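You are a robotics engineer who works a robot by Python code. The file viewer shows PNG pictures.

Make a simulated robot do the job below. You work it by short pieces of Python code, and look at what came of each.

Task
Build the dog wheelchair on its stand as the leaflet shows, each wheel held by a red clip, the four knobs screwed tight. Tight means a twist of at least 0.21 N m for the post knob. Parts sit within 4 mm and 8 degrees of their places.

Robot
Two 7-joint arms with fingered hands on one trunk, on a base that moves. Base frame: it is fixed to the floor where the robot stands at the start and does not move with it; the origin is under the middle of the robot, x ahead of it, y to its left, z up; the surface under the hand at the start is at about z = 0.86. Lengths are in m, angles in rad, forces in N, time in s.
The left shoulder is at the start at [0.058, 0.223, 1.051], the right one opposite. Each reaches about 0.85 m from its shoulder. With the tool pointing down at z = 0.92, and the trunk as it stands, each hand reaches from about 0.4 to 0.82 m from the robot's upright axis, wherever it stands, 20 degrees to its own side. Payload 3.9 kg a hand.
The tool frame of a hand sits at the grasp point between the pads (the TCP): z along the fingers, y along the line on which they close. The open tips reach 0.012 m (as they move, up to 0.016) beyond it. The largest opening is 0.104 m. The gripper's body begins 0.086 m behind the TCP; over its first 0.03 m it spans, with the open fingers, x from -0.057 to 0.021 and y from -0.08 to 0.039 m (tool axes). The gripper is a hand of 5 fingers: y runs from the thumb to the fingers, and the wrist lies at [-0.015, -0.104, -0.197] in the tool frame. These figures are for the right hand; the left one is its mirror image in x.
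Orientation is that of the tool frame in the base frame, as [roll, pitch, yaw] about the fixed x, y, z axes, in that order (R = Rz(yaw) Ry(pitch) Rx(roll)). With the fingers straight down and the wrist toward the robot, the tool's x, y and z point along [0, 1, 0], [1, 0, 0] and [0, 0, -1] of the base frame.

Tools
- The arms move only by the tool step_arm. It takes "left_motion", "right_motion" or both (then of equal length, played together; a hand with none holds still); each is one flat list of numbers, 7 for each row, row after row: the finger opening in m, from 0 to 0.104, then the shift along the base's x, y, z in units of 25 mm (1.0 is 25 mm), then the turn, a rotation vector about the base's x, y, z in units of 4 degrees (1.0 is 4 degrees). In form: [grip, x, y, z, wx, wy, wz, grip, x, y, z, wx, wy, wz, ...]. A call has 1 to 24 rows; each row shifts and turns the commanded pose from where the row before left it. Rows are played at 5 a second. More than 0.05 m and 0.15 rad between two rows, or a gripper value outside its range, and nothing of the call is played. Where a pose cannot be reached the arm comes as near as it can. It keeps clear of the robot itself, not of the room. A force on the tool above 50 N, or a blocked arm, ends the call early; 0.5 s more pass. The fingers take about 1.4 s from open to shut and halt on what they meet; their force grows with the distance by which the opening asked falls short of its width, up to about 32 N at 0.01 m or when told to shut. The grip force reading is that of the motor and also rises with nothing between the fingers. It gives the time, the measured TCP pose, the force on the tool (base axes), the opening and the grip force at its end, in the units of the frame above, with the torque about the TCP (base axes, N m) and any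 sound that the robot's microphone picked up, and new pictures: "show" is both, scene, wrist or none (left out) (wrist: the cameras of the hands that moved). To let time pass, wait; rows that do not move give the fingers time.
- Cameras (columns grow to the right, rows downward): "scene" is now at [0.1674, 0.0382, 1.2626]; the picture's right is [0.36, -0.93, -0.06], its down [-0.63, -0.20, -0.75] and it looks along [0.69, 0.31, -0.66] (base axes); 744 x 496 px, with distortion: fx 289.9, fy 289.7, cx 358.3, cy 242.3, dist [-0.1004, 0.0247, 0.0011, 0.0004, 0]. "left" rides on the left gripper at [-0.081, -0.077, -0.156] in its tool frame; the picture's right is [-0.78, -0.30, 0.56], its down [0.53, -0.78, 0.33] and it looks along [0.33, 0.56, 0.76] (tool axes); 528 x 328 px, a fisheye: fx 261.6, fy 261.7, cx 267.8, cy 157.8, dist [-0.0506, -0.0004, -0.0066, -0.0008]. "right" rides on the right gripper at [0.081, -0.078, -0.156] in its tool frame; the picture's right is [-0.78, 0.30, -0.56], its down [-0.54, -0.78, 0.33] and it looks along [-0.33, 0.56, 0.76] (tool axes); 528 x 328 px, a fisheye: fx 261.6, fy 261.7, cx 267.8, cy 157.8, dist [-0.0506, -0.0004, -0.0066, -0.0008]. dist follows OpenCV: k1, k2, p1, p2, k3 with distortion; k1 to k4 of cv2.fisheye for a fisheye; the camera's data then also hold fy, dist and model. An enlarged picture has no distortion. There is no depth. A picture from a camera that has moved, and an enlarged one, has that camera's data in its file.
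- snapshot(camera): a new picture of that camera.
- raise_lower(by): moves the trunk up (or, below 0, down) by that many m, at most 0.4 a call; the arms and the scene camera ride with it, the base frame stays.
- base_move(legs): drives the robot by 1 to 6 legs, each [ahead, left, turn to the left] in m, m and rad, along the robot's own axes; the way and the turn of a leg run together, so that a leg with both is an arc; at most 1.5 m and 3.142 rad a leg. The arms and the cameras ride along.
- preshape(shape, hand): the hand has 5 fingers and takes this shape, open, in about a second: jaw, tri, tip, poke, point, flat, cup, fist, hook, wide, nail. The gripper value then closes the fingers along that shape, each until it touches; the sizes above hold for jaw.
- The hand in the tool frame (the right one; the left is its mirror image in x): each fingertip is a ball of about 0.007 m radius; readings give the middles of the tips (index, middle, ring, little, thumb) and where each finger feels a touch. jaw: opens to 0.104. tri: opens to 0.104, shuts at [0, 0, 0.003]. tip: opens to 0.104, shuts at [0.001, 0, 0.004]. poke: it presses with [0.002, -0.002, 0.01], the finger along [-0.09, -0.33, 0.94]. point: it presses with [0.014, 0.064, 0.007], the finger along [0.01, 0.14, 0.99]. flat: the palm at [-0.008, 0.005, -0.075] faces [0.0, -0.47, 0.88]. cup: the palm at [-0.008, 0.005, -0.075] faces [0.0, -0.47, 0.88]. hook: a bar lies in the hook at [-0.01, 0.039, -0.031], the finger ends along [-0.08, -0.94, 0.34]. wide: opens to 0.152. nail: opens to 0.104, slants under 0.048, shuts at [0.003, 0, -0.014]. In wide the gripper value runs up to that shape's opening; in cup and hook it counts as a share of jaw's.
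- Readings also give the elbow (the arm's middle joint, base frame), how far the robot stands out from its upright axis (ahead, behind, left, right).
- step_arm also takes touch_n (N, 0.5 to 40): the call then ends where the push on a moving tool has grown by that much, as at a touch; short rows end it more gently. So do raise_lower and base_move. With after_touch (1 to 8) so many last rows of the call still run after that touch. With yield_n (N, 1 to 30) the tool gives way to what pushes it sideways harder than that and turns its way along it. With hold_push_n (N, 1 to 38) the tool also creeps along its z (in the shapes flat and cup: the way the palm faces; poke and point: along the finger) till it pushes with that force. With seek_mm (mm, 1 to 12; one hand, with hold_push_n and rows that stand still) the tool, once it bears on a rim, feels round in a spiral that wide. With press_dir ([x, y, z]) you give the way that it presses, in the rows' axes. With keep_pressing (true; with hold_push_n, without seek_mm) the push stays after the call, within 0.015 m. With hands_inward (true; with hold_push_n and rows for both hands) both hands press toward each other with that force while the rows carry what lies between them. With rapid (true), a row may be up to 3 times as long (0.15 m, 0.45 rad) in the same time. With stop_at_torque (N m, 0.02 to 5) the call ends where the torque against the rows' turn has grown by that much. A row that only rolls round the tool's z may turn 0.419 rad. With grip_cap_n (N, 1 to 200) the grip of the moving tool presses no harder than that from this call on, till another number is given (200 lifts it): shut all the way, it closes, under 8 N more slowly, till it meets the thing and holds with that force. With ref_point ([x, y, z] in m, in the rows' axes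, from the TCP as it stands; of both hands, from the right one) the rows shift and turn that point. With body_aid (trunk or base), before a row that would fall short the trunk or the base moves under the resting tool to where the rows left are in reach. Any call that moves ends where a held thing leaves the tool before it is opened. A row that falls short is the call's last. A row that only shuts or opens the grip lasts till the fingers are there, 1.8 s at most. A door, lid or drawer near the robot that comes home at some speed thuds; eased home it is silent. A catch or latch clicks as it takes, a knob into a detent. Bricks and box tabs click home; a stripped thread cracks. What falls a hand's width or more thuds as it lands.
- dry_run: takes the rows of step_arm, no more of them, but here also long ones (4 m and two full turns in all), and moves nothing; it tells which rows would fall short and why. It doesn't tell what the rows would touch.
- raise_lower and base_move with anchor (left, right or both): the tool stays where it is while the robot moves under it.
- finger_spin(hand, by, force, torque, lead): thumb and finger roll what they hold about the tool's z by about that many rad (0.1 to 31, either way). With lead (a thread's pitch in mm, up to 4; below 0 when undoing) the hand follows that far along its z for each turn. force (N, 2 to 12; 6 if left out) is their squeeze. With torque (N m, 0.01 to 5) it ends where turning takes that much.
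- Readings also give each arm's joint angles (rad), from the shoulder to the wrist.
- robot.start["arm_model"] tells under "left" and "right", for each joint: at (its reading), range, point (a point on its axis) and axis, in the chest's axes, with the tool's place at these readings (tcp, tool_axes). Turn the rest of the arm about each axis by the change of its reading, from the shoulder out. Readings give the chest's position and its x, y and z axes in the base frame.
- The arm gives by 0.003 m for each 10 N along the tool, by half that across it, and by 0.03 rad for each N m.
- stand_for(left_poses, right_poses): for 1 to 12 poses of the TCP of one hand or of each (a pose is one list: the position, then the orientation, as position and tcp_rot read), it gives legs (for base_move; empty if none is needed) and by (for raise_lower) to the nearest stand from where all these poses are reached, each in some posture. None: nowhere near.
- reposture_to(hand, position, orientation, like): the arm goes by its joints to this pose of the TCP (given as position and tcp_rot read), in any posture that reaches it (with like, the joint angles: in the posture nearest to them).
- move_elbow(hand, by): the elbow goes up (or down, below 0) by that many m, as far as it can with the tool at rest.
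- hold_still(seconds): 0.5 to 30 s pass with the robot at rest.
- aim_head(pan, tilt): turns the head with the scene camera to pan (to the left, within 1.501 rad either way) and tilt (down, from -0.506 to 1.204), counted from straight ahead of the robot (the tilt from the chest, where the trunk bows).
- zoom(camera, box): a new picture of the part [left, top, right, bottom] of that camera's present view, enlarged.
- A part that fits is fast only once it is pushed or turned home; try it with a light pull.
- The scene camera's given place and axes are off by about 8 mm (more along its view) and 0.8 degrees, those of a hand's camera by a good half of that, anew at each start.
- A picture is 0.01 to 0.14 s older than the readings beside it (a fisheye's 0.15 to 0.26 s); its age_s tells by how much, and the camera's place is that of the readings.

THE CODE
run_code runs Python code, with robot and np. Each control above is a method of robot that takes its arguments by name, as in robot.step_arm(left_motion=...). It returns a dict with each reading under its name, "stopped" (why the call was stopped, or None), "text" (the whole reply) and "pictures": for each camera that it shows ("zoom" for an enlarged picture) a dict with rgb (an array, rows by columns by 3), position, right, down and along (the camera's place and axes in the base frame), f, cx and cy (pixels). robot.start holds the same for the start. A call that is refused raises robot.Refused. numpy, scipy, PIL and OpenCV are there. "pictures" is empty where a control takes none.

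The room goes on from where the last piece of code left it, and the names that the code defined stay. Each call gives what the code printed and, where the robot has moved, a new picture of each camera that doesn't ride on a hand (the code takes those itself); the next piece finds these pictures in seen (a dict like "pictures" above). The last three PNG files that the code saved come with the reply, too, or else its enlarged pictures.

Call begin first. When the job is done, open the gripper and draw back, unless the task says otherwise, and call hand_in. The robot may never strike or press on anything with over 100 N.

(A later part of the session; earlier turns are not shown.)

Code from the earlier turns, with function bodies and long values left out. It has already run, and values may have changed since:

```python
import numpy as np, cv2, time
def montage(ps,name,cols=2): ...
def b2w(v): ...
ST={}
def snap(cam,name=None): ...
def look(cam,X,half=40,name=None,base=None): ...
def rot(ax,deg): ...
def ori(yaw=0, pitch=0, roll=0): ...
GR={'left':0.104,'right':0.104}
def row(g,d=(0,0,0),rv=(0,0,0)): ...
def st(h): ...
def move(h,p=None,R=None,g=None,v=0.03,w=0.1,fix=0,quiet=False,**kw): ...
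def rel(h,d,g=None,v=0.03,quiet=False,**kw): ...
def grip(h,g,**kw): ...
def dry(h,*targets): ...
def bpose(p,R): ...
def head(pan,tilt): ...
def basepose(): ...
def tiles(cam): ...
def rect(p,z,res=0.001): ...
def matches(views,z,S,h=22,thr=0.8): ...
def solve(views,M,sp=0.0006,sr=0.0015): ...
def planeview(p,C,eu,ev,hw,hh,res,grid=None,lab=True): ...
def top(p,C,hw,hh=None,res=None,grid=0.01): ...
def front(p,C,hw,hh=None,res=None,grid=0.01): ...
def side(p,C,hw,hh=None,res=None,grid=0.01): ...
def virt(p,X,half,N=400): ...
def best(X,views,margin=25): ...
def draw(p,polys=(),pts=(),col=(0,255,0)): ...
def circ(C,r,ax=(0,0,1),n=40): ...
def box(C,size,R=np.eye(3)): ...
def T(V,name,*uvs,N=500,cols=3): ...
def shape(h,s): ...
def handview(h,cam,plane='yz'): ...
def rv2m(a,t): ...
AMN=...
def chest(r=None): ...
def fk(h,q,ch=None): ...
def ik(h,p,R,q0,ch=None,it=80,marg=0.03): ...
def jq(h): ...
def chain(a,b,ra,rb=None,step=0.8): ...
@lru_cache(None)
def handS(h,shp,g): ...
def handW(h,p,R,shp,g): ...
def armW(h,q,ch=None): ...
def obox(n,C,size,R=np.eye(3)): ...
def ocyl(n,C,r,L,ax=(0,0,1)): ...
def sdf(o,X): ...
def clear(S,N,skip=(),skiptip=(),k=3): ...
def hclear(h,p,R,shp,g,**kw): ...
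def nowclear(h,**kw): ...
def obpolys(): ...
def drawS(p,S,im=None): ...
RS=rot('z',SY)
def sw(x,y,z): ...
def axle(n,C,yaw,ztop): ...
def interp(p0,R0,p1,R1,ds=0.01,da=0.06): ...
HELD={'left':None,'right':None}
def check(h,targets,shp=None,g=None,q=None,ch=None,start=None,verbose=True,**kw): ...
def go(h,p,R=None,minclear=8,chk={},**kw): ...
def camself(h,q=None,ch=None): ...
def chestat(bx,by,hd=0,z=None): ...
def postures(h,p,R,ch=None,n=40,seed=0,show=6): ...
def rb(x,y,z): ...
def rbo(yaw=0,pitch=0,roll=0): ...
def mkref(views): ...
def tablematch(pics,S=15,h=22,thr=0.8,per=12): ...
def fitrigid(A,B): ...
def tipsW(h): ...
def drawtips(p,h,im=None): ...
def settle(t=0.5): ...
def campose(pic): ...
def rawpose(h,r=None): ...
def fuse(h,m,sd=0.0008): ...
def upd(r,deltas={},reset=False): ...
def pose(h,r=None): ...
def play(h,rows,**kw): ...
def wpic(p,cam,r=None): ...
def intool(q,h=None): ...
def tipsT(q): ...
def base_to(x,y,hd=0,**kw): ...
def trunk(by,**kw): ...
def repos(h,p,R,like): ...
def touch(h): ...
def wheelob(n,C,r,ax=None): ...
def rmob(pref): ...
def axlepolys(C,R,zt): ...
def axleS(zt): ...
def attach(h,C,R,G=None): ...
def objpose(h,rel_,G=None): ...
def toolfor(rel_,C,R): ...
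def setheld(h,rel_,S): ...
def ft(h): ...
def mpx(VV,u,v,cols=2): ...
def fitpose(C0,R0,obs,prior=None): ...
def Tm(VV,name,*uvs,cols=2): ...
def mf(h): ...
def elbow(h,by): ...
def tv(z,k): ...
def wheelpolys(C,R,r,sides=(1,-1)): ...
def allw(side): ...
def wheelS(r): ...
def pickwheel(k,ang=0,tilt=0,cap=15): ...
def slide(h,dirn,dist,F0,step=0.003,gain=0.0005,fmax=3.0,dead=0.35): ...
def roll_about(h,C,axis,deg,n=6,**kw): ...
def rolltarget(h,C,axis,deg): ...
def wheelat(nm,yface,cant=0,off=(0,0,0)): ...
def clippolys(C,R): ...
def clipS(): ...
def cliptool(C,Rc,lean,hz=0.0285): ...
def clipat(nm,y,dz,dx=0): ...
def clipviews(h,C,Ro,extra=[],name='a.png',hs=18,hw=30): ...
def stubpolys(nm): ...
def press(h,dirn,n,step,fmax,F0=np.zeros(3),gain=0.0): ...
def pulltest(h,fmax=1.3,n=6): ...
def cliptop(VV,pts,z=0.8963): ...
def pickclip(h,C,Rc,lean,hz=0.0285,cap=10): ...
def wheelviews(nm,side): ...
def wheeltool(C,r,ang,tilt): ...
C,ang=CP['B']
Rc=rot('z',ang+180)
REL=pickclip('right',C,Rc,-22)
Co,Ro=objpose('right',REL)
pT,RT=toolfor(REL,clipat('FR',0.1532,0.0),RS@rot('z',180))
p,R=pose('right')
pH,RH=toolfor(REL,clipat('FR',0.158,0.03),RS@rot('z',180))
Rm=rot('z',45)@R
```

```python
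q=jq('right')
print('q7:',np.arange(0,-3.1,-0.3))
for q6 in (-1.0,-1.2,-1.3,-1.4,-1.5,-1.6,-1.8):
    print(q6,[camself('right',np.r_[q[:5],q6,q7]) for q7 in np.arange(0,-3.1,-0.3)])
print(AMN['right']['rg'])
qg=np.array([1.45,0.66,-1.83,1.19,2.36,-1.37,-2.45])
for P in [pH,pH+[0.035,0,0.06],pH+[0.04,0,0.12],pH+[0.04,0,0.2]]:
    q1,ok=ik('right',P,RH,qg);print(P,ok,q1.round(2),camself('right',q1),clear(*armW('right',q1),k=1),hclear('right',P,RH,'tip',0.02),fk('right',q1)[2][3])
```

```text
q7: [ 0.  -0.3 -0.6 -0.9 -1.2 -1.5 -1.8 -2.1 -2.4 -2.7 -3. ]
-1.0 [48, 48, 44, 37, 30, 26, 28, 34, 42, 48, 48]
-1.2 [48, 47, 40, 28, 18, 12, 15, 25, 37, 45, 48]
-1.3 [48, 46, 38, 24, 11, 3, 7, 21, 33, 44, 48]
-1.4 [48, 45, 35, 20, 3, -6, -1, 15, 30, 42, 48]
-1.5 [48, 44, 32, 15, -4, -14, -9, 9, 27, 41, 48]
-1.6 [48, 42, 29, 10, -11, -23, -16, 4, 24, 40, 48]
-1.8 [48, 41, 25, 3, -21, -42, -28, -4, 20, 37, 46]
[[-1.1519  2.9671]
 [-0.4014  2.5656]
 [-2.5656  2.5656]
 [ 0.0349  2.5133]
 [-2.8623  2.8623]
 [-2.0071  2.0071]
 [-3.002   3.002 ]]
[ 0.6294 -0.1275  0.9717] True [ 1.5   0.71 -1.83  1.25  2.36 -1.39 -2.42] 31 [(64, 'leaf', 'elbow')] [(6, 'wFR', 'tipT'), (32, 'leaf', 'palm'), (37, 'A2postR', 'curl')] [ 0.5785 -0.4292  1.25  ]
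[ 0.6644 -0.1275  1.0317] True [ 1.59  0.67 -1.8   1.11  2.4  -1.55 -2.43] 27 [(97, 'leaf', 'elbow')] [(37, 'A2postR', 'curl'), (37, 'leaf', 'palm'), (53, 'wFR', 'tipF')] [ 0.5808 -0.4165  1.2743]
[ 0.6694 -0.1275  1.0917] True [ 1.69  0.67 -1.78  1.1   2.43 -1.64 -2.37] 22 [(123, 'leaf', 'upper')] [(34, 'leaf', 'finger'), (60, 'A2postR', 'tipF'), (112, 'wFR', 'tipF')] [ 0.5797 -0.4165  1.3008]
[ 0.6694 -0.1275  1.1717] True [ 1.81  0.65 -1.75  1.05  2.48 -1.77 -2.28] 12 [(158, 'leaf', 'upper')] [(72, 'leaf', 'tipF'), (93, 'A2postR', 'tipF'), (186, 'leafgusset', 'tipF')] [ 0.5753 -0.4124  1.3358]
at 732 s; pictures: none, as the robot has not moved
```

```python
def jcheck(h,qs,shp='tip',g=0.02,n=12):
    q0=jq(h)
    for q1 in qs:
        q1=np.array(q1,float);a=[];b=[];c=[];d=[]
        for t in np.linspace(0,1,n):
            q=q0+(q1-q0)*t;p,R,P,A=fk(h,q)
            a+=clear(*handW(h,p,R,shp,g),k=1);b+=clear(*armW(h,q),k=1);d.append(camself(h,q))
            if HELD[h] is not None: c+=clear(np.c_[HELD[h][:,:3]@R.T+p,HELD[h][:,3]],np.array(['held']*len(HELD[h])),k=1)
        print(p.round(3),R[:,2].round(2),'hand',min(a),'arm',min(b),min(c) if c else '','cam',min(d));q0=q1
qs=[[1.68,1.0,-1.45,1.7,1.9,-0.95,-0.9],[1.62,0.75,-1.72,1.3,2.3,-0.95,-2.25],[1.78,0.66,-1.76,1.08,2.46,-1.66,-2.34]]
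jcheck('right',qs)
```

```text
[ 0.685 -0.106  1.188] [ 0.35  0.25 -0.9 ] hand (100, 'A2postR', 'tipF') arm (125, 'leaf', 'upper') (87, 'A2postR', 'held') cam 39
[ 0.729 -0.044  1.083] [ 0.43  0.57 -0.7 ] hand (37, 'A2postR', 'finger') arm (106, 'leaf', 'upper') (71, 'A2postR', 'held') cam 29
[ 0.677 -0.113  1.148] [ 0.04  0.43 -0.9 ] hand (31, 'A2postR', 'finger') arm (106, 'leaf', 'upper') (56, 'A2postR', 'held') cam 20
at 732 s; pictures: none, as the robot has not moved
```

```python
qs=[[1.75,1.0,-1.45,1.7,1.9,-0.95,-0.9],[1.84,0.78,-1.72,1.35,2.3,-1.0,-2.25],[1.83,0.68,-1.76,1.1,2.46,-1.68,-2.34]]
jcheck('right',qs)
for q in qs:
    p,R,_,_=fk('right',np.array(q));repos('right',p,R,np.array(q));print(camself('right'),nowclear('right'))
ft('right')
```

```text
[ 0.689 -0.103  1.224] [ 0.4   0.28 -0.87] hand (127, 'leaf', 'tipF') arm (138, 'leaf', 'upper') (110, 'leaf', 'held') cam 39
[ 0.735 -0.042  1.204] [ 0.51  0.64 -0.58] hand (115, 'A2postR', 'finger') arm (138, 'leaf', 'upper') (115, 'A2postR', 'held') cam 28
[ 0.678 -0.121  1.172] [ 0.06  0.44 -0.9 ] hand (78, 'leaf', 'finger') arm (160, 'leaf', 'upper') (78, 'A2postR', 'held') cam 19
None [ 1.714  0.998 -1.386  1.691  1.888 -0.986 -0.901]
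right p [ 0.6891 -0.1039  1.2234] yaw,pitch,roll 109.0 7.9 -28.4 F [ 0.7  0.9 -0.3] T [-0.01 -0.03  0.01] gap 0.0208 gf 10.4
38 ([(133, 'A2postR', 'tipF'), (141, 'leaf', 'tipT'), (238, 'A2postL', 'tipF')], [(128, 'leaf', 'upper'), (296, 'leafgusset', 'upper'), (313, 'A2postR', 'fore')])
None [ 1.745  0.798 -1.574  1.365  2.194 -1.044 -2.203]
right p [ 0.7346 -0.0425  1.1996] yaw,pitch,roll 179.9 -30.3 -47.8 F [ 0.3 -0.3 -0.9] T [-0.01 -0.04 -0.01] gap 0.0208 gf 10.1
36 ([(110, 'A2postR', 'finger'), (141, 'leaf', 'palm'), (192, 'A2postL', 'tipF')], [(138, 'leaf', 'upper'), (273, 'A2postR', 'fore'), (278, 'leafgusset', 'upper')])
None [ 1.744  0.696 -1.6    1.112  2.358 -1.717 -2.295]
right p [ 0.6769 -0.1196  1.1712] yaw,pitch,roll -175.9 -5.5 -26.0 F [ 0.6 -0.3 -0.9] T [-0.01  0.01  0.03] gap 0.0208 gf 10.4
14 ([(77, 'leaf', 'finger'), (88, 'A2postR', 'tipF'), (190, 'leafgusset', 'finger')], [(145, 'leaf', 'upper'), (269, 'leafgusset', 'upper'), (289, 'A2postR', 'fore')])
t 738.0 I [ 0.5 15.9  5.2] M [ -7.5  -1.5 -58.5] T [ -0.1 -17.9   2.4] gf 10.4 F [ 0.6 -0.3 -0.9]
at 738 s; pictures: scene
```

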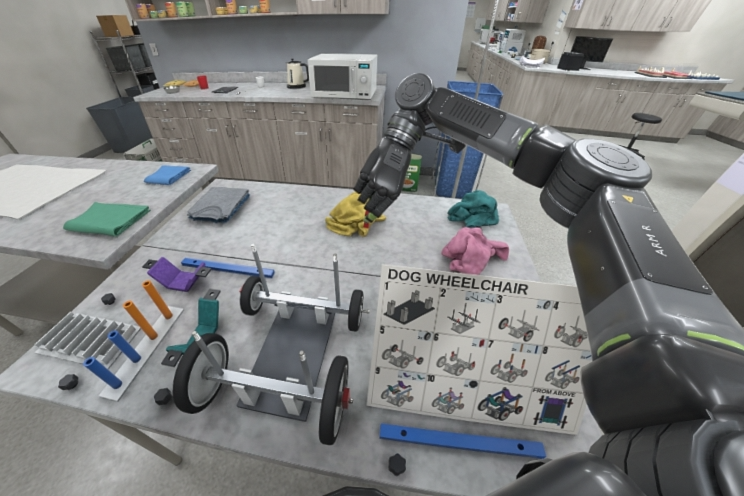

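```python
go('right',pH+[0.04,0,0.15],RH)
elbow('right',0.06);print(camself('right'),nowclear('right'))
go('right',pH+[0.035,0,0.06],RH,v=0.02)
print(jq('right'),b2w(ST['right_elbow']),camself('right'),nowclear('right'))
check('right',[(pH,RH)])
```

```text
right p [ 0.6701 -0.1268  1.1218] yaw,pitch,roll -178.5 -0.0 -22.2 F [ 0.4 -0.2 -0.1] T [-0.03  0.05  0.04] gap 0.0208 gf 10.4
elbow [ 0.5694 -0.4043  1.3558] [ 1.925  0.611 -2.155  1.082  2.716 -1.607 -2.48 ] None
29 ([(42, 'leaf', 'finger'), (63, 'A2postR', 'tipF'), (142, 'wFR', 'tipF')], [(176, 'leaf', 'upper'), (248, 'A2postR', 'fore'), (281, 'leafgusset', 'upper')])
right p [ 0.6648 -0.1276  1.0315] yaw,pitch,roll -178.4 -0.1 -22.2 F [-0.3 -0.2 -0.9] T [ 0.   -0.03 -0.02] gap 0.0208 gf 10.1
[ 1.634  0.672 -1.883  1.11   2.461 -1.534 -2.459] [ 0.5777 -0.4156  1.2846] 29 ([(37, 'A2postR', 'curl'), (37, 'leaf', 'palm'), (53, 'wFR', 'tipF')], [(105, 'leaf', 'elbow'), (186, 'A2postR', 'fore'), (222, 'leafgusset', 'fore')])
 to [ 0.629 -0.128  0.972] ik True hand (6, 'wFR', 'tipT') arm (72, 'leaf', 'elbow') ('held', (9, 'wFR', 'held')) cam 30 q [ 1.55  0.71 -1.91  1.26  2.42 -1.36 -2.45]
at 742 s; pictures: scene
```

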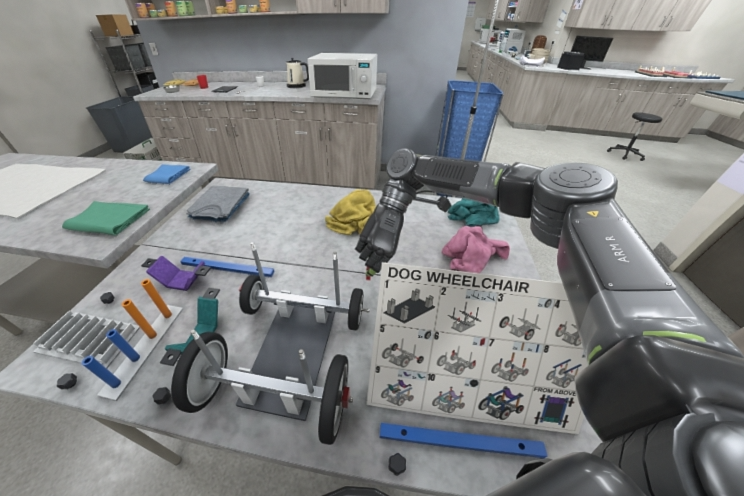

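```python
go('right',pH+[0.004,-0.003,0.012],RH,v=0.015,minclear=4)
move('right',pH,RH,v=0.008)
Co,Ro=objpose('right',REL)
VV=clipviews('right',Co,Ro,stubpolys('FR'),hs=22,hw=45)
print(jq('right'),b2w(ST['right_elbow']),camself('right'),nowclear('right'))
```

```text
right p [ 0.6333 -0.1311  0.9836] yaw,pitch,roll -178.4 -0.1 -22.2 F [0.4 0.7 0.5] T [ 0.    0.   -0.04] gap 0.0213 gf 10.1
right p [ 0.6295 -0.1278  0.9718] yaw,pitch,roll -178.3 -0.5 -22.2 F [-0.5  0.2 -0.2] T [-0.05  0.04 -0.01] gap 0.0213 gf 9.7
[ 1.555  0.719 -1.895  1.276  2.407 -1.368 -2.435] [ 0.5802 -0.4301  1.2556] 33 ([(7, 'wFR', 'tipT'), (32, 'leaf', 'palm'), (37, 'A2postR', 'curl')], [(70, 'leaf', 'elbow'), (136, 'A2postR', 'fore'), (172, 'leafgusset', 'fore')])
at 744 s; pictures: scene, a.png
```

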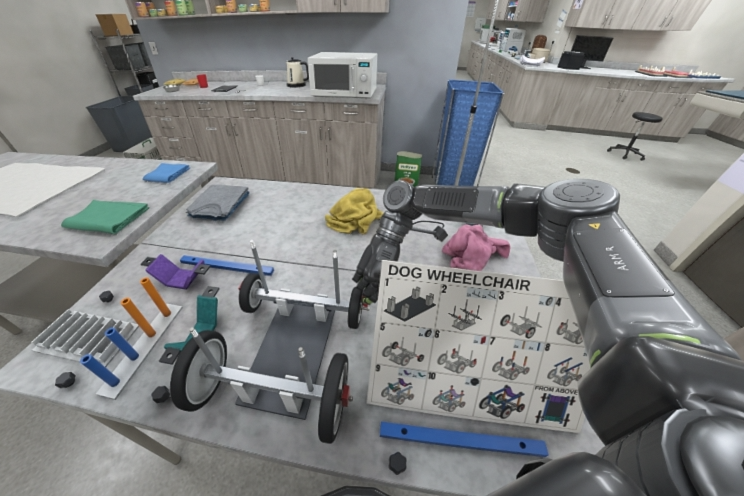

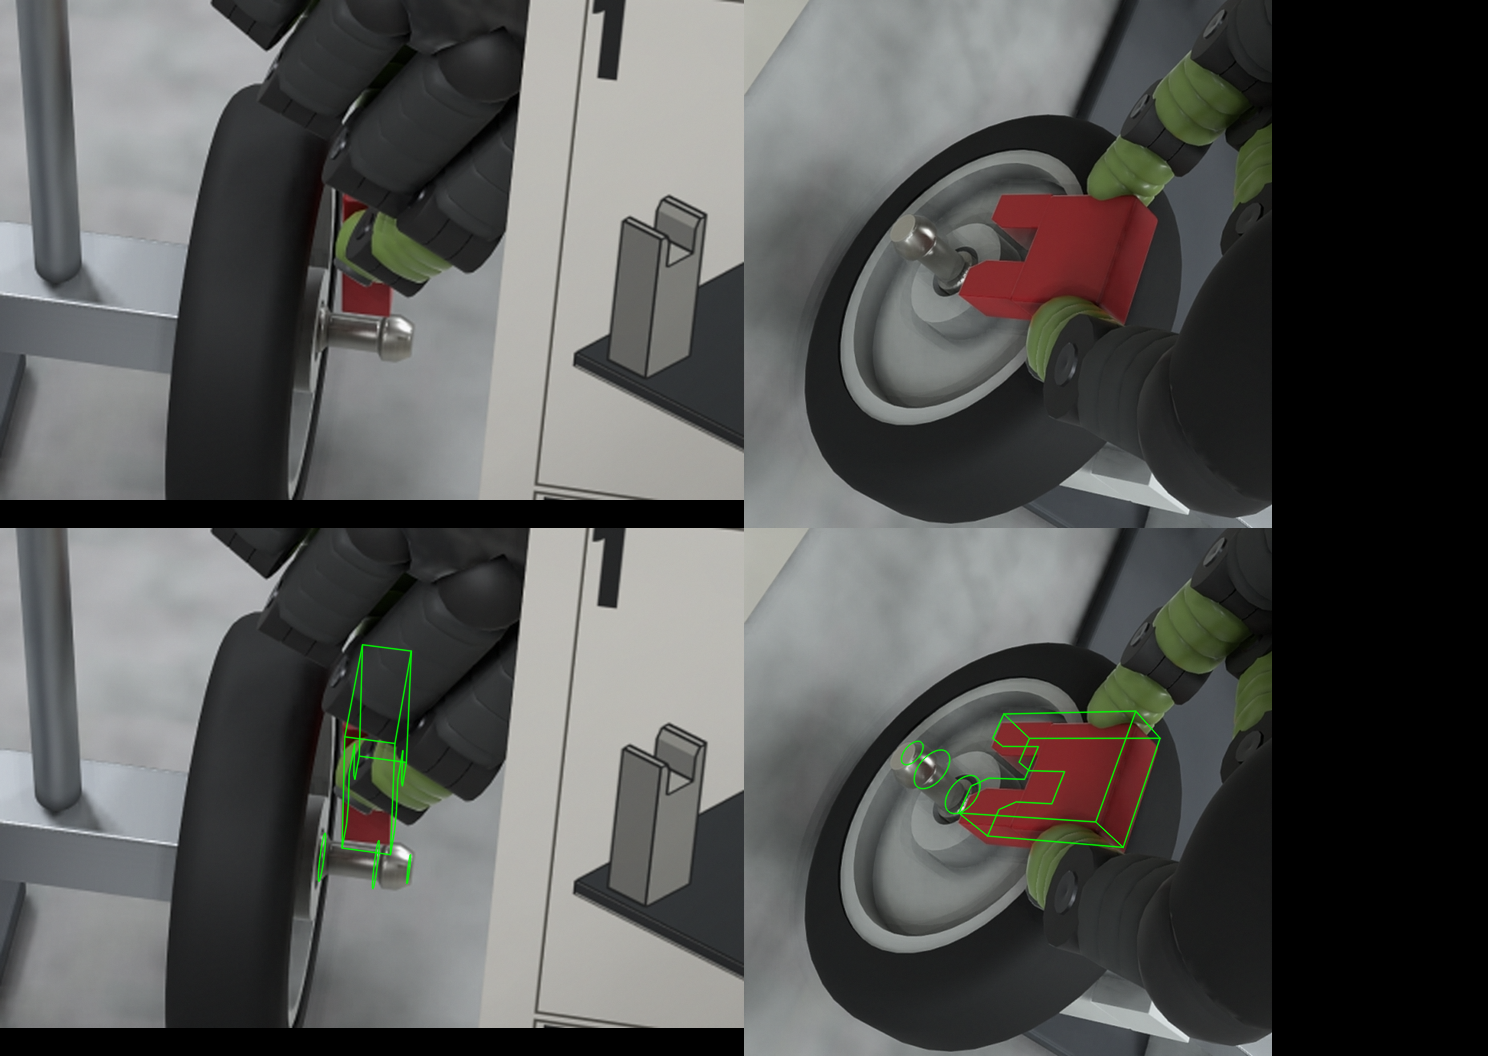

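```python
p1,R1=toolfor(REL,clipat('FR',0.1538,0.0185),RS@rot('z',180))
move('right',p1+[0,0,0.004],R1,v=0.005)
move('right',p1,R1,v=0.003)
Co,Ro=objpose('right',REL)
VV=clipviews('right',Co,Ro,stubpolys('FR'),hs=14,hw=30);print(mf('right'))
```

```text
right p [ 0.6291 -0.1232  0.9641] yaw,pitch,roll -177.9 0.0 -22.0 F [-0.3 -0.4 -0.2] T [-0.01  0.01  0.  ] gap 0.0215 gf 10.3
right p [ 0.629  -0.1235  0.9602] yaw,pitch,roll -178.4 -0.4 -22.5 F [ 0.2 -0.4  0.2] T [-0.01  0.01  0.  ] gap 0.0215 gf 10.5
[-0.11 -0.03  0.01]
at 747 s; pictures: scene, a.png
```

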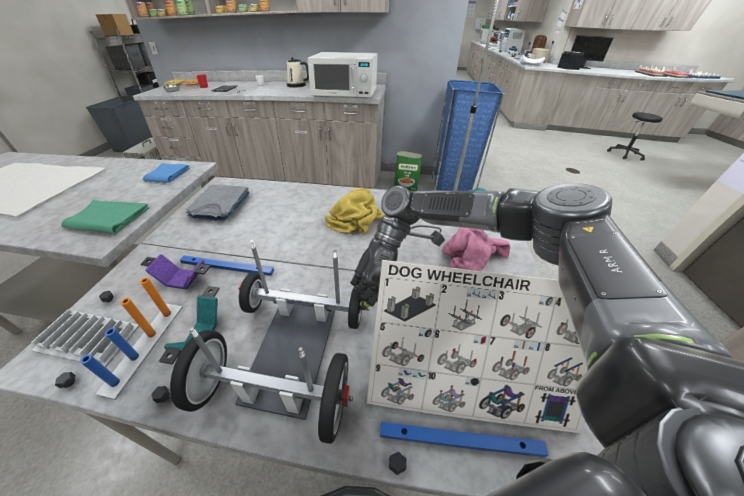

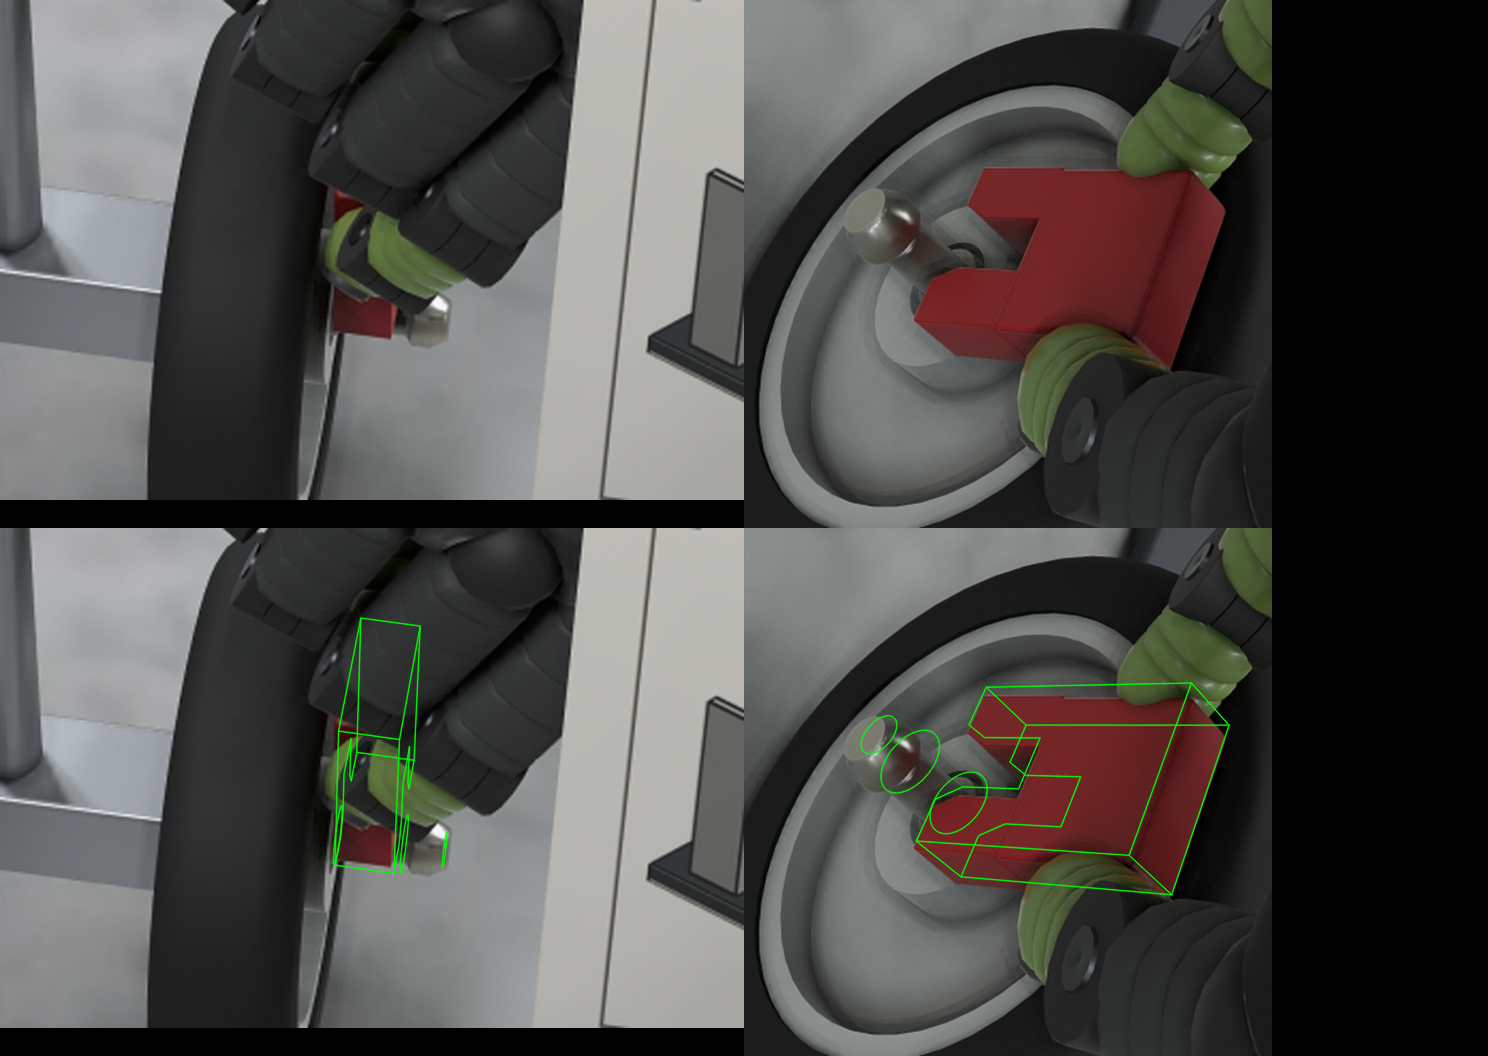

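```python
press('right',(0,0,-1),12,0.002,3.5,gain=0.0003)
Co,Ro=objpose('right',REL)
VV=clipviews('right',Co,Ro,stubpolys('FR'),hs=14,hw=30);print(mf('right'))
```

```text
2.0 mm F [ 0.  -0.2 -0.3] z 0.9578
  4.0 mm F [ 0.  -0.2 -0.2] z 0.9571
  6.0 mm F [ 0.1 -0.8  0.2] z 0.9549
  8.0 mm F [ 0.2 -0.7 -0. ] z 0.9519
  10.0 mm F [-0.  -0.3  0.5] z 0.9500
  12.0 mm F [ 0.2 -1.   3.3] z 0.9492
  14.0 mm F [ 0.4 -0.9  3.4] z 0.9484
  16.0 mm F [-0.  -1.   3.1] z 0.9461
  18.0 mm F [ 0.3 -1.7  3.5] z 0.9433
[ 0.21 -2.02  3.25]
at 755 s; pictures: scene, a.png
```

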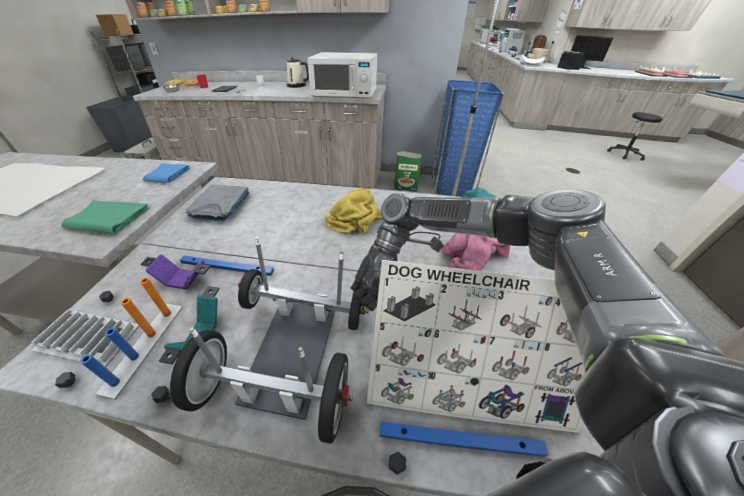

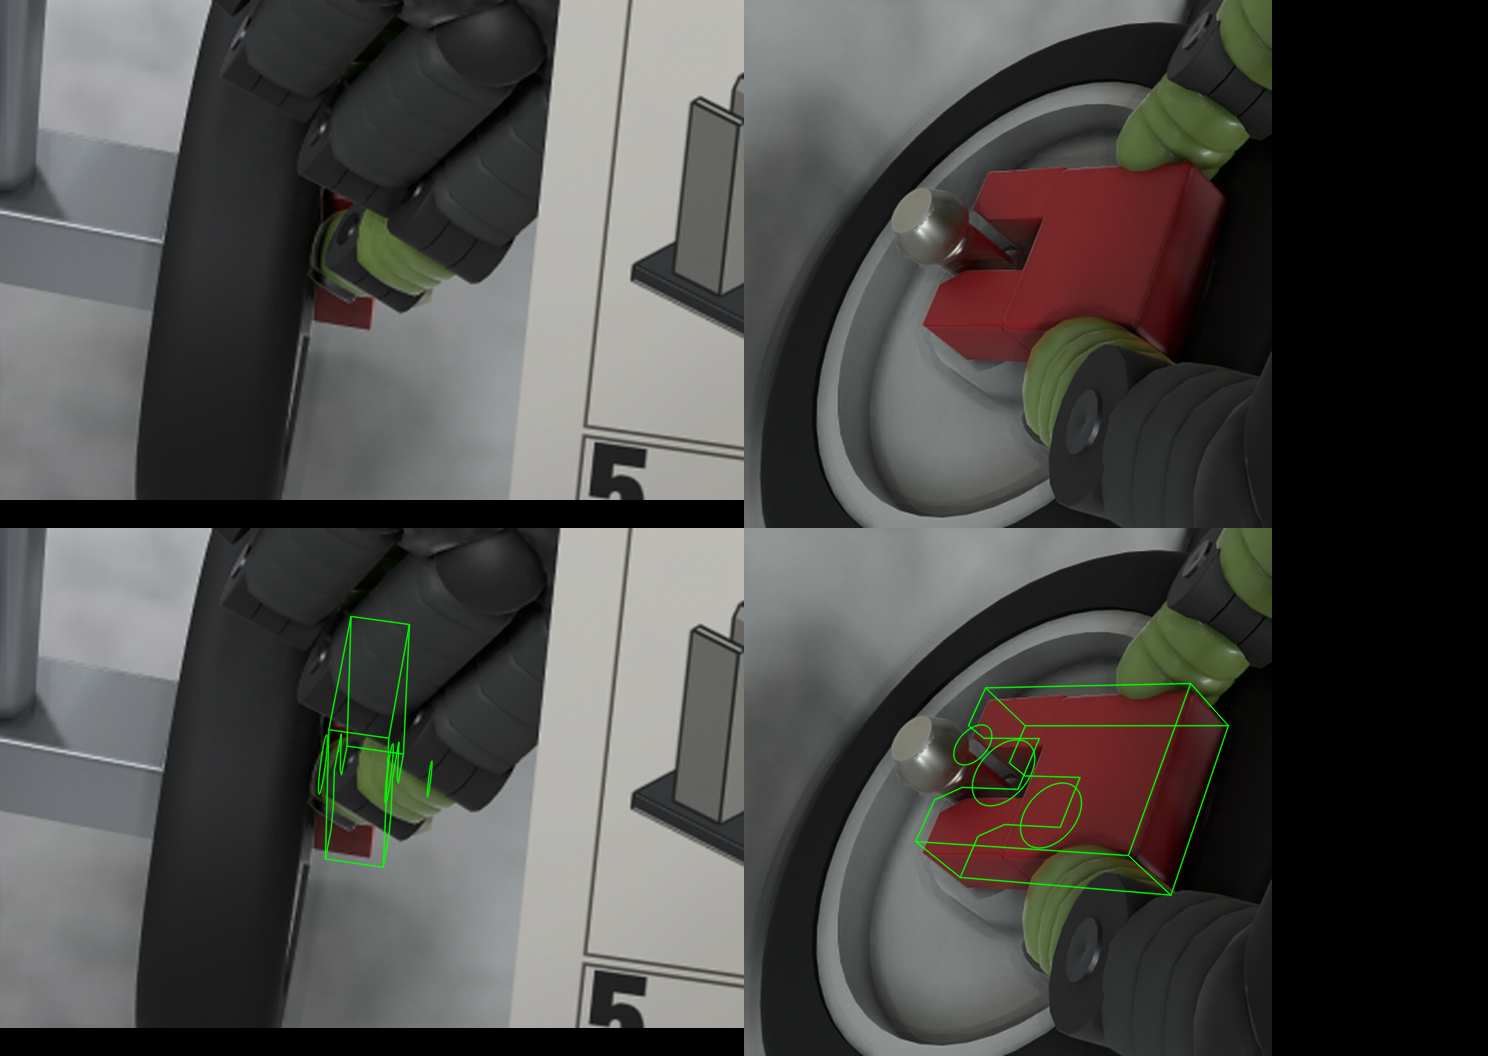

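```python
for i in range(5):
    F=mf('right');c=np.array([0,np.clip(F[1]*0.0003,-0.0005,0.0005),0])
    play('right',[row(GR['right'],np.array([0,0,0.002])+c)]+[row(GR['right'])]*3);print(mf('right'),rawpose('right')[0])
    if mf('right')[2]<0.6: break
Co,Ro=objpose('right',REL)
VV=clipviews('right',Co,Ro,stubpolys('FR'),hs=14,hw=30);print(mf('right'))
S=snap('scene');Z=look('scene',sw(0.11,0,0.98),75,base=S);montage([Z,draw(Z,obpolys())],'b.png')
```

```text
[-0.32 -0.75  2.62] [ 0.6294 -0.1249  0.9454]
[-0.33 -0.46  3.55] [ 0.6283 -0.1251  0.9469]
[ 0.34 -0.64  3.19] [ 0.629  -0.1243  0.9503]
[-0.29 -0.22  1.29] [ 0.628  -0.1247  0.95  ]
[0.06 0.11 0.02] [ 0.6285 -0.1255  0.9521]
[ 0.28 -0.1  -0.3 ]
at 760 s; pictures: scene, a.png, b.png
```

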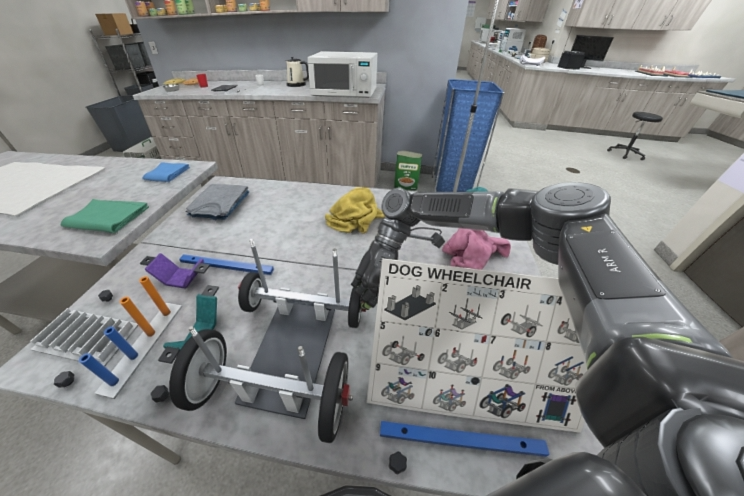

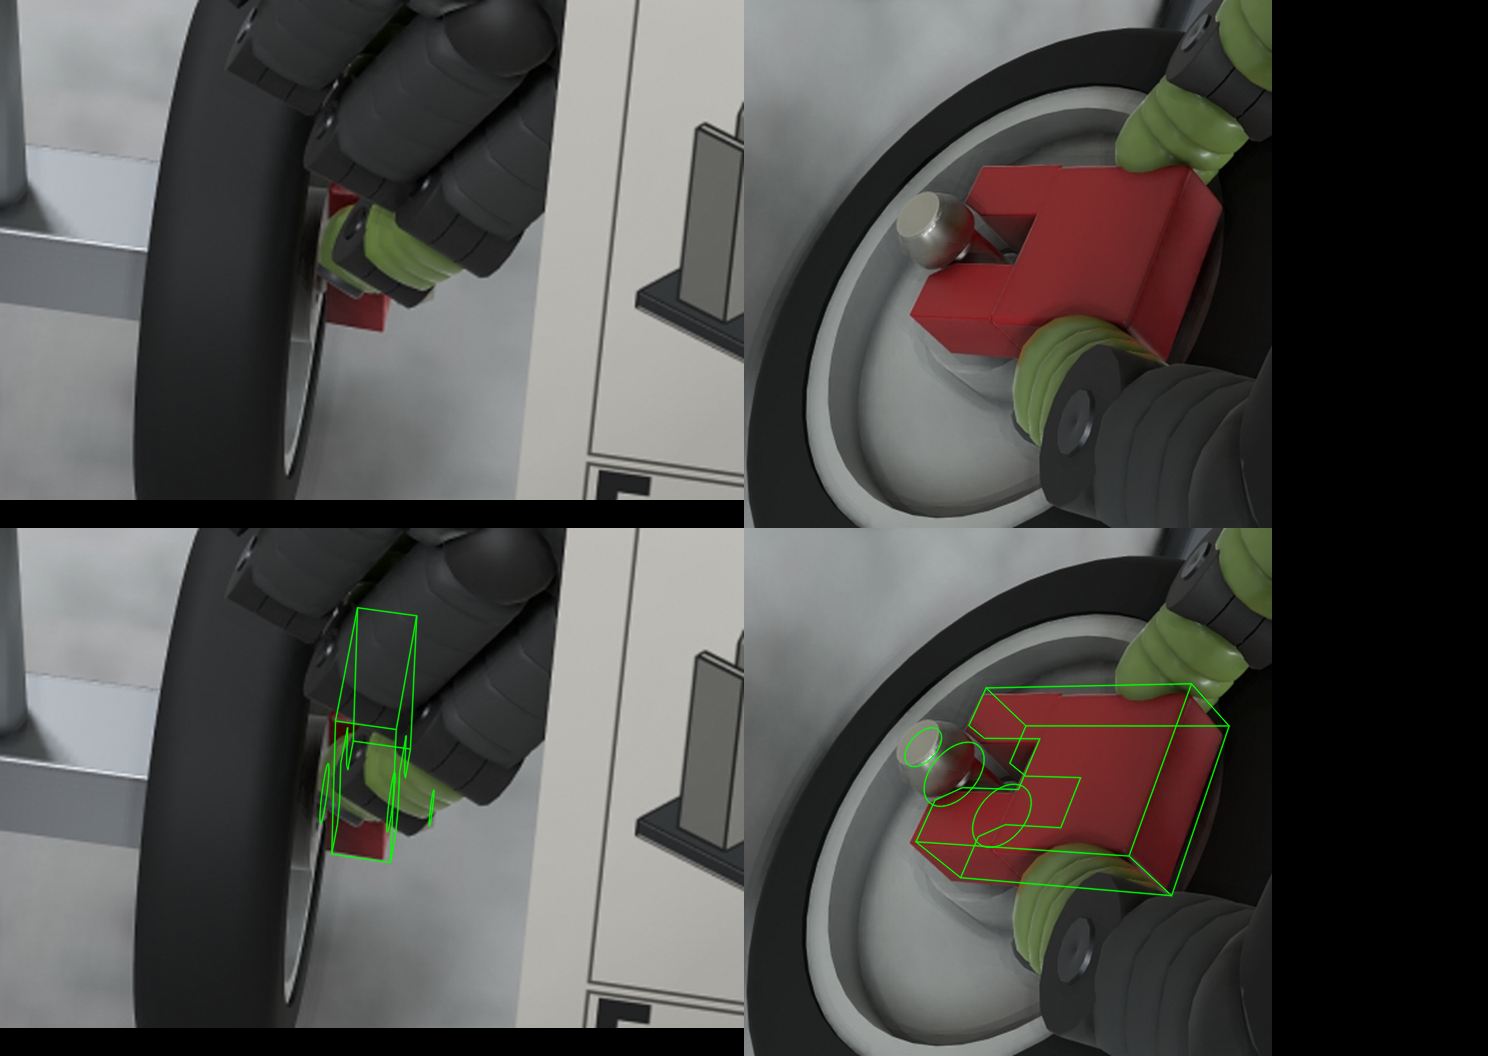

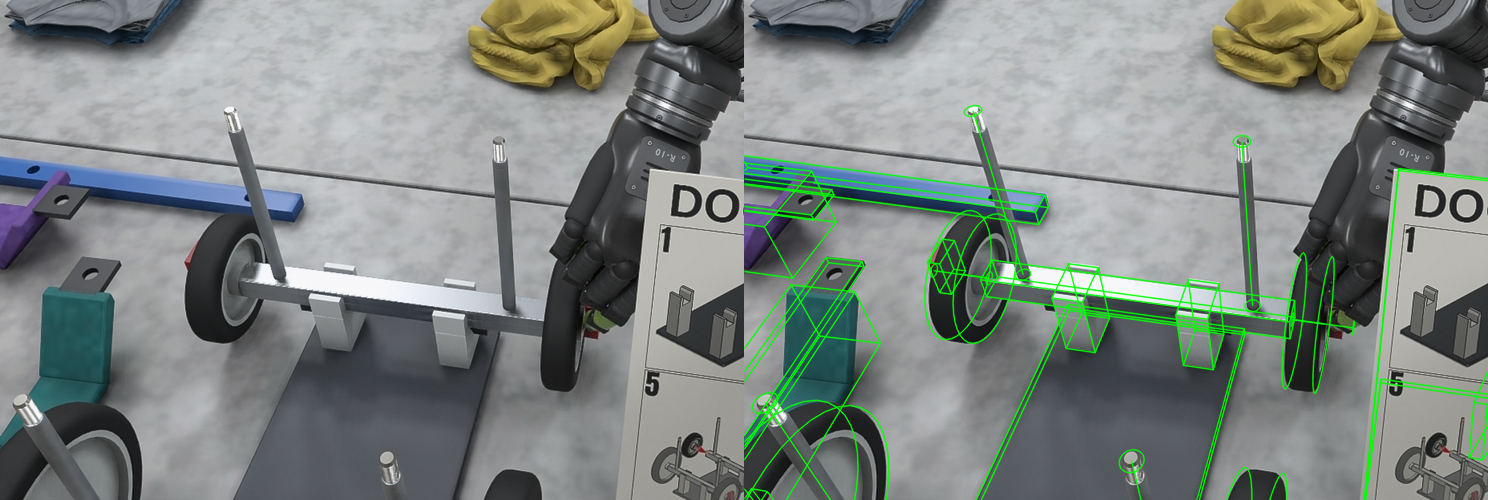

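```python
st('left');print(jq('left'),b2w(ST['left_elbow']))
HELD['left']=None
for yaw,pit,rol,P in [(0,0,0,sw(0.11,0.0,0.931+0.011)),(0,15,0,sw(0.11,0.0,0.931+0.011)),(0,0,-20,sw(0.11,0.133,0.971+0.011)),(0,0,20,sw(0.11,0.133,0.971+0.011))]:
    R=RS@ori(yaw,pit,rol)
    print(yaw,pit,rol,hclear('left',P,R,'tip',0.0))
    check('left',[(np.array([0.45,0.2,1.25]),R),(P+[0,0,0.22],R),(P+[0,0,0.02],R)],g=0.0)
```

```text
left p [0.2363 0.2935 1.2977] yaw,pitch,roll 10.1 0.3 -0.4 F [-0.3  0.2  0.3] T [-0.    0.07 -0.01] gap 0.0408 gf 0.1
[ 2.438  1.475 -1.658  1.967  1.841 -1.604  0.232] [-0.1038  0.2959  1.2998]
0 0 0 [(0, 'A2bar', 'tipF'), (27, 'A2postL', 'palm'), (29, 'pillarFL', 'tipT')]
 to [0.45 0.2  1.25] ik True hand (168, 'A1postL', 'tipT') arm (329, 'A1postL', 'fore')  cam 48 q [ 2.17  0.91 -1.77  1.8   1.74 -1.16  0.42]
 to [0.626 0.032 1.162] ik True hand (92, 'A2postL', 'tipF') arm (237, 'A1postL', 'fore')  cam 48 q [ 1.96  0.23 -1.83  1.43  1.53 -0.97  0.78]
 to [0.626 0.032 0.962] ik True hand (20, 'A2bar', 'tipF') arm (75, 'A1postL', 'fore')  cam 48 q [ 1.65  0.18 -2.03  1.42  1.11 -0.71  1.06]
0 15 0 [(-1, 'A2bar', 'tipT'), (28, 'A2postL', 'curl'), (29, 'pillarFL', 'tipT')]
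 to [0.45 0.2  1.25] ik True hand (167, 'A1postL', 'tipT') arm (308, 'A1postL', 'fore')  cam 48 q [ 2.16  1.07 -1.78  2.    1.53 -0.92  0.55]
 to [0.626 0.032 1.162] ik True hand (93, 'A2postL', 'tipF') arm (204, 'A1postL', 'fore')  cam 48 q [ 1.92  0.35 -1.82  1.68  1.08 -0.85  1.13]
 to [0.626 0.032 0.962] ik True hand (19, 'A2bar', 'tipT') arm (25, 'A1postL', 'fore')  cam 48 q [ 1.51  0.31 -1.93  1.6   0.5  -0.75  1.42]
0 0 -20 [(1, 'wFL', 'tipF'), (29, 'clipFL', 'tipF'), (30, 'A2postL', 'tipT')]
 to [0.45 0.2  1.25] ik True hand (168, 'A1postL', 'tipT') arm (336, 'A1postL', 'fore')  cam 48 q [ 2.08  0.97 -1.75  1.67  2.05 -1.08  0.29]
 to [0.623 0.165 1.202] ik True hand (104, 'A2postL', 'tipF') arm (268, 'A1postL', 'fore')  cam 48 q [ 1.87  0.46 -1.74  1.1   2.07 -0.97  0.18]
 to [0.623 0.165 1.002] ik True hand (21, 'wFL', 'tipF') arm (134, 'A1postL', 'fore')  cam 48 q [ 1.56  0.47 -1.83  1.14  1.97 -0.64  0.1 ]
0 0 20 [(-18, 'A2postL', 'palm'), (1, 'wFL', 'tipF'), (28, 'clipFL', 'tipF')]
 to [0.45 0.2  1.25] ik True hand (169, 'A1postL', 'tipT') arm (311, 'A1postL', 'fore')  cam 48 q [ 2.22  0.81 -1.8   1.93  1.45 -1.28  0.54]
 to [0.623 0.165 1.202] ik True hand (104, 'A2postL', 'tipF') arm (262, 'A1postL', 'fore')  cam 48 q [ 1.99  0.32 -1.82  1.34  1.38 -1.13  0.48]
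 to [0.623 0.165 1.002] ik True hand (-18, 'A2postL', 'palm') arm (96, 'A1postL', 'fore')  cam 48 q [ 1.7   0.31 -2.    1.4   1.01 -0.9   0.8 ]
at 760 s; pictures: none, as the robot has not moved
```

```python
rel('right',(0,0,0.009),v=0.003)
shape('left','poke')
R=RS@ori(0,0,0);tipoff=R@np.array([-0.002,-0.002,0.01]);PB=sw(0.11,0.0,0.931)-tipoff
go('left',[0.45,0.2,1.25],R)
go('left',PB+[0,0,0.22],R)
go('left',PB+[0,0,0.03],R,v=0.025,chk=dict(g=0.0))
print(nowclear('left'),jq('left'));st('right');ft('left')
settle();S=snap('scene');B=snap('left')
VV=[look('scene',sw(0.11,0,0.98),75,base=S),look('left',sw(0.11,0,0.94),60,base=B)]
montage([drawtips(v,'left') for v in VV],'a.png')
```

```text
right p [ 0.6282 -0.1256  0.9616] yaw,pitch,roll -178.4 -0.4 -22.5 F [ 0.1  0.1 -1.1] T [ 0.02 -0.01  0.01] gap 0.0199 gf 10.3
left p [0.4504 0.1997 1.2496] yaw,pitch,roll 1.2 -0.2 0.1 F [-0.2  0.6  0.2] T [-0.   -0.01  0.  ] gap 0.0001 gf 0.0
left p [0.6272 0.0333 1.1623] yaw,pitch,roll 1.2 0.1 -0.3 F [ 0.2 -0.1 -0.5] T [ 0.01 -0.    0.  ] gap 0.0001 gf 0.0
left p [0.6281 0.0334 0.9708] yaw,pitch,roll 1.2 -0.1 0.2 F [-0.2 -0.7  0.4] T [ 0.    0.01 -0.02] gap 0.0001 gf 0.1
([(26, 'A2postL', 'palm'), (29, 'A2bar', 'tipF'), (43, 'pillarFL', 'tipF')], [(81, 'A1postL', 'fore'), (102, 'A2postL', 'fore'), (119, 'A2postR', 'fore')]) [ 1.625  0.194 -1.983  1.417  1.094 -0.749  1.035]
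right p [ 0.6287 -0.1267  0.9613] yaw,pitch,roll -178.3 -0.4 -22.6 F [-0.7 -0.1 -0.4] T [-0.01 -0.02  0.01] gap 0.02 gf 10.4
t 770.7 I [-3.  -1.1  3. ] M [  9.   -4.  -46.9] T [ -5.8  -2.9 -41.2] gf 0.1 F [-0.2 -0.7  0.4]
at 771 s; pictures: scene, a.png
```

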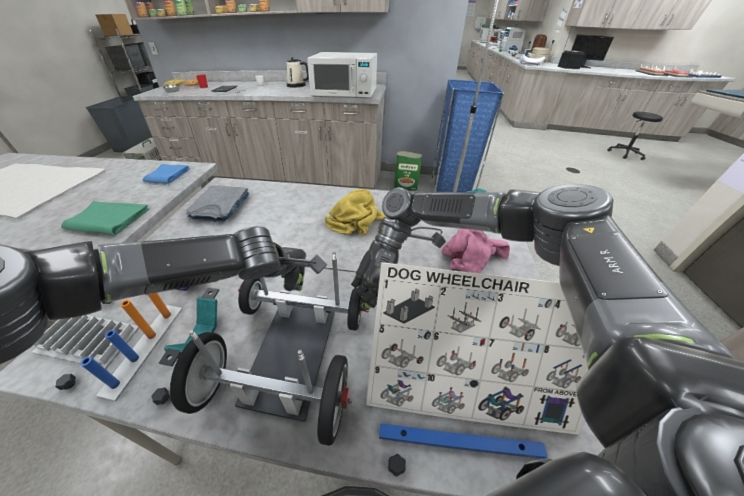

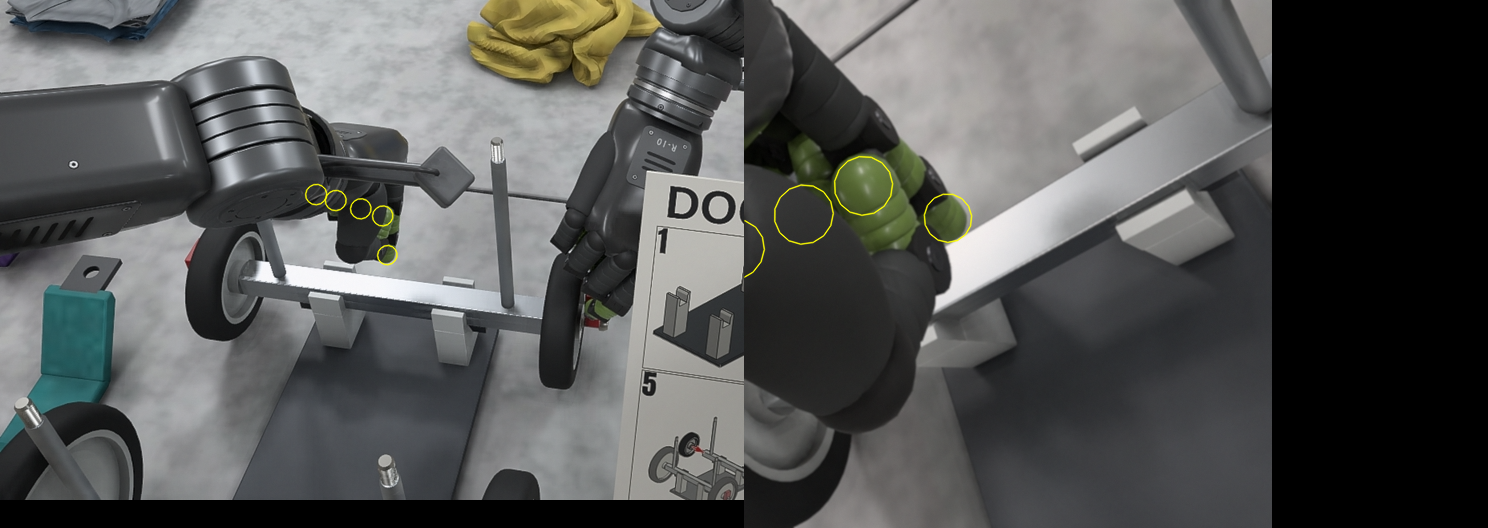

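```python
rel('left',(0,0,-0.02),v=0.01)
rel('left',(0,0,-0.016),v=0.002,touch_n=2.5)
settle();print(mf('left'))
for i in range(4):
    if mf('left')[2]>5: break
    play('left',[row(GR['left'],(0,0,-0.0008))]+[row(GR['left'])]*3);print(mf('left'))
st('left');touch('left')
p1,R1=toolfor(REL,clipat('FR',0.1545,0.012),RS@rot('z',180))
move('right',p1,R1,v=0.003);settle()
press('right',(0,0,-1),9,0.0015,6,gain=0.0003)
print('left',mf('left'))
Co,Ro=objpose('right',REL)
VV=clipviews('right',Co,Ro,stubpolys('FR'),hs=14,hw=30);print(mf('right'))
```

```text
left p [0.6281 0.0334 0.9509] yaw,pitch,roll 1.2 0.0 0.3 F [-0.4 -0.1 -0.7] T [ 0.03  0.01 -0.02] gap 0.0001 gf 0.0
  > stopped in row 8 (left hand): the force on the tool changed by as much as was asked; the commanded pose now lies on the row's line, as far along as the tool got
STOPPED: stopped in row 8 (left hand): the force on the tool changed by as much as was asked; the commanded pose now lies on the row's line, as far along as the tool got
left p [0.6279 0.0336 0.9416] yaw,pitch,roll 1.2 0.0 0.3 F [-1.1 -0.1  2.3] T [0.01 0.01 0.02] gap 0.0001 gf 0.1
[-0.21  0.09  1.19]
[-0.57 -0.46  3.73]
[0.01 0.8  5.13]
left p [0.628  0.0331 0.9408] yaw,pitch,roll 1.2 0.2 0.3 F [0.3 1.3 6.3] T [-0.04 -0.02 -0.02] gap 0.0001 gf 0.0
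left touch ['left_touch: [[-0.0048, 0.0047, 0.0108], -, -, -, -]'] tips [[-0.0023, 0.0014, 0.0028], [0.009, -0.004, -0.0469], [-0.0058, -0.0029, -0.0412]]
right p [ 0.6292 -0.1237  0.9536] yaw,pitch,roll -178.4 -0.4 -22.1 F [0.3 0.4 0.3] T [-0.01  0.03 -0.01] gap 0.0196 gf 9.9
  1.5 mm F [-0.4 -0.4  0.2] z 0.9521
  3.0 mm F [0.6 0.1 0.1] z 0.9515
  4.5 mm F [-0.5 -0.3 -0.2] z 0.9489
  6.0 mm F [ 0.1 -0.1 -0.1] z 0.9479
  7.5 mm F [-0.4 -0.3 -0.1] z 0.9458
  9.0 mm F [-0.6 -0.8  0.2] z 0.9460
  10.5 mm F [ 0.   0.1 -0.3] z 0.9418
  12.0 mm F [ 0.1 -0.8  1. ] z 0.9427
  > heard: snap
  13.5 mm F [ 0.  -2.4  2.3] z 0.9419
left [-1.28 -0.07  4.71]
[ 0.39 -2.8   2.61]
at 790 s; pictures: scene, a.png
```

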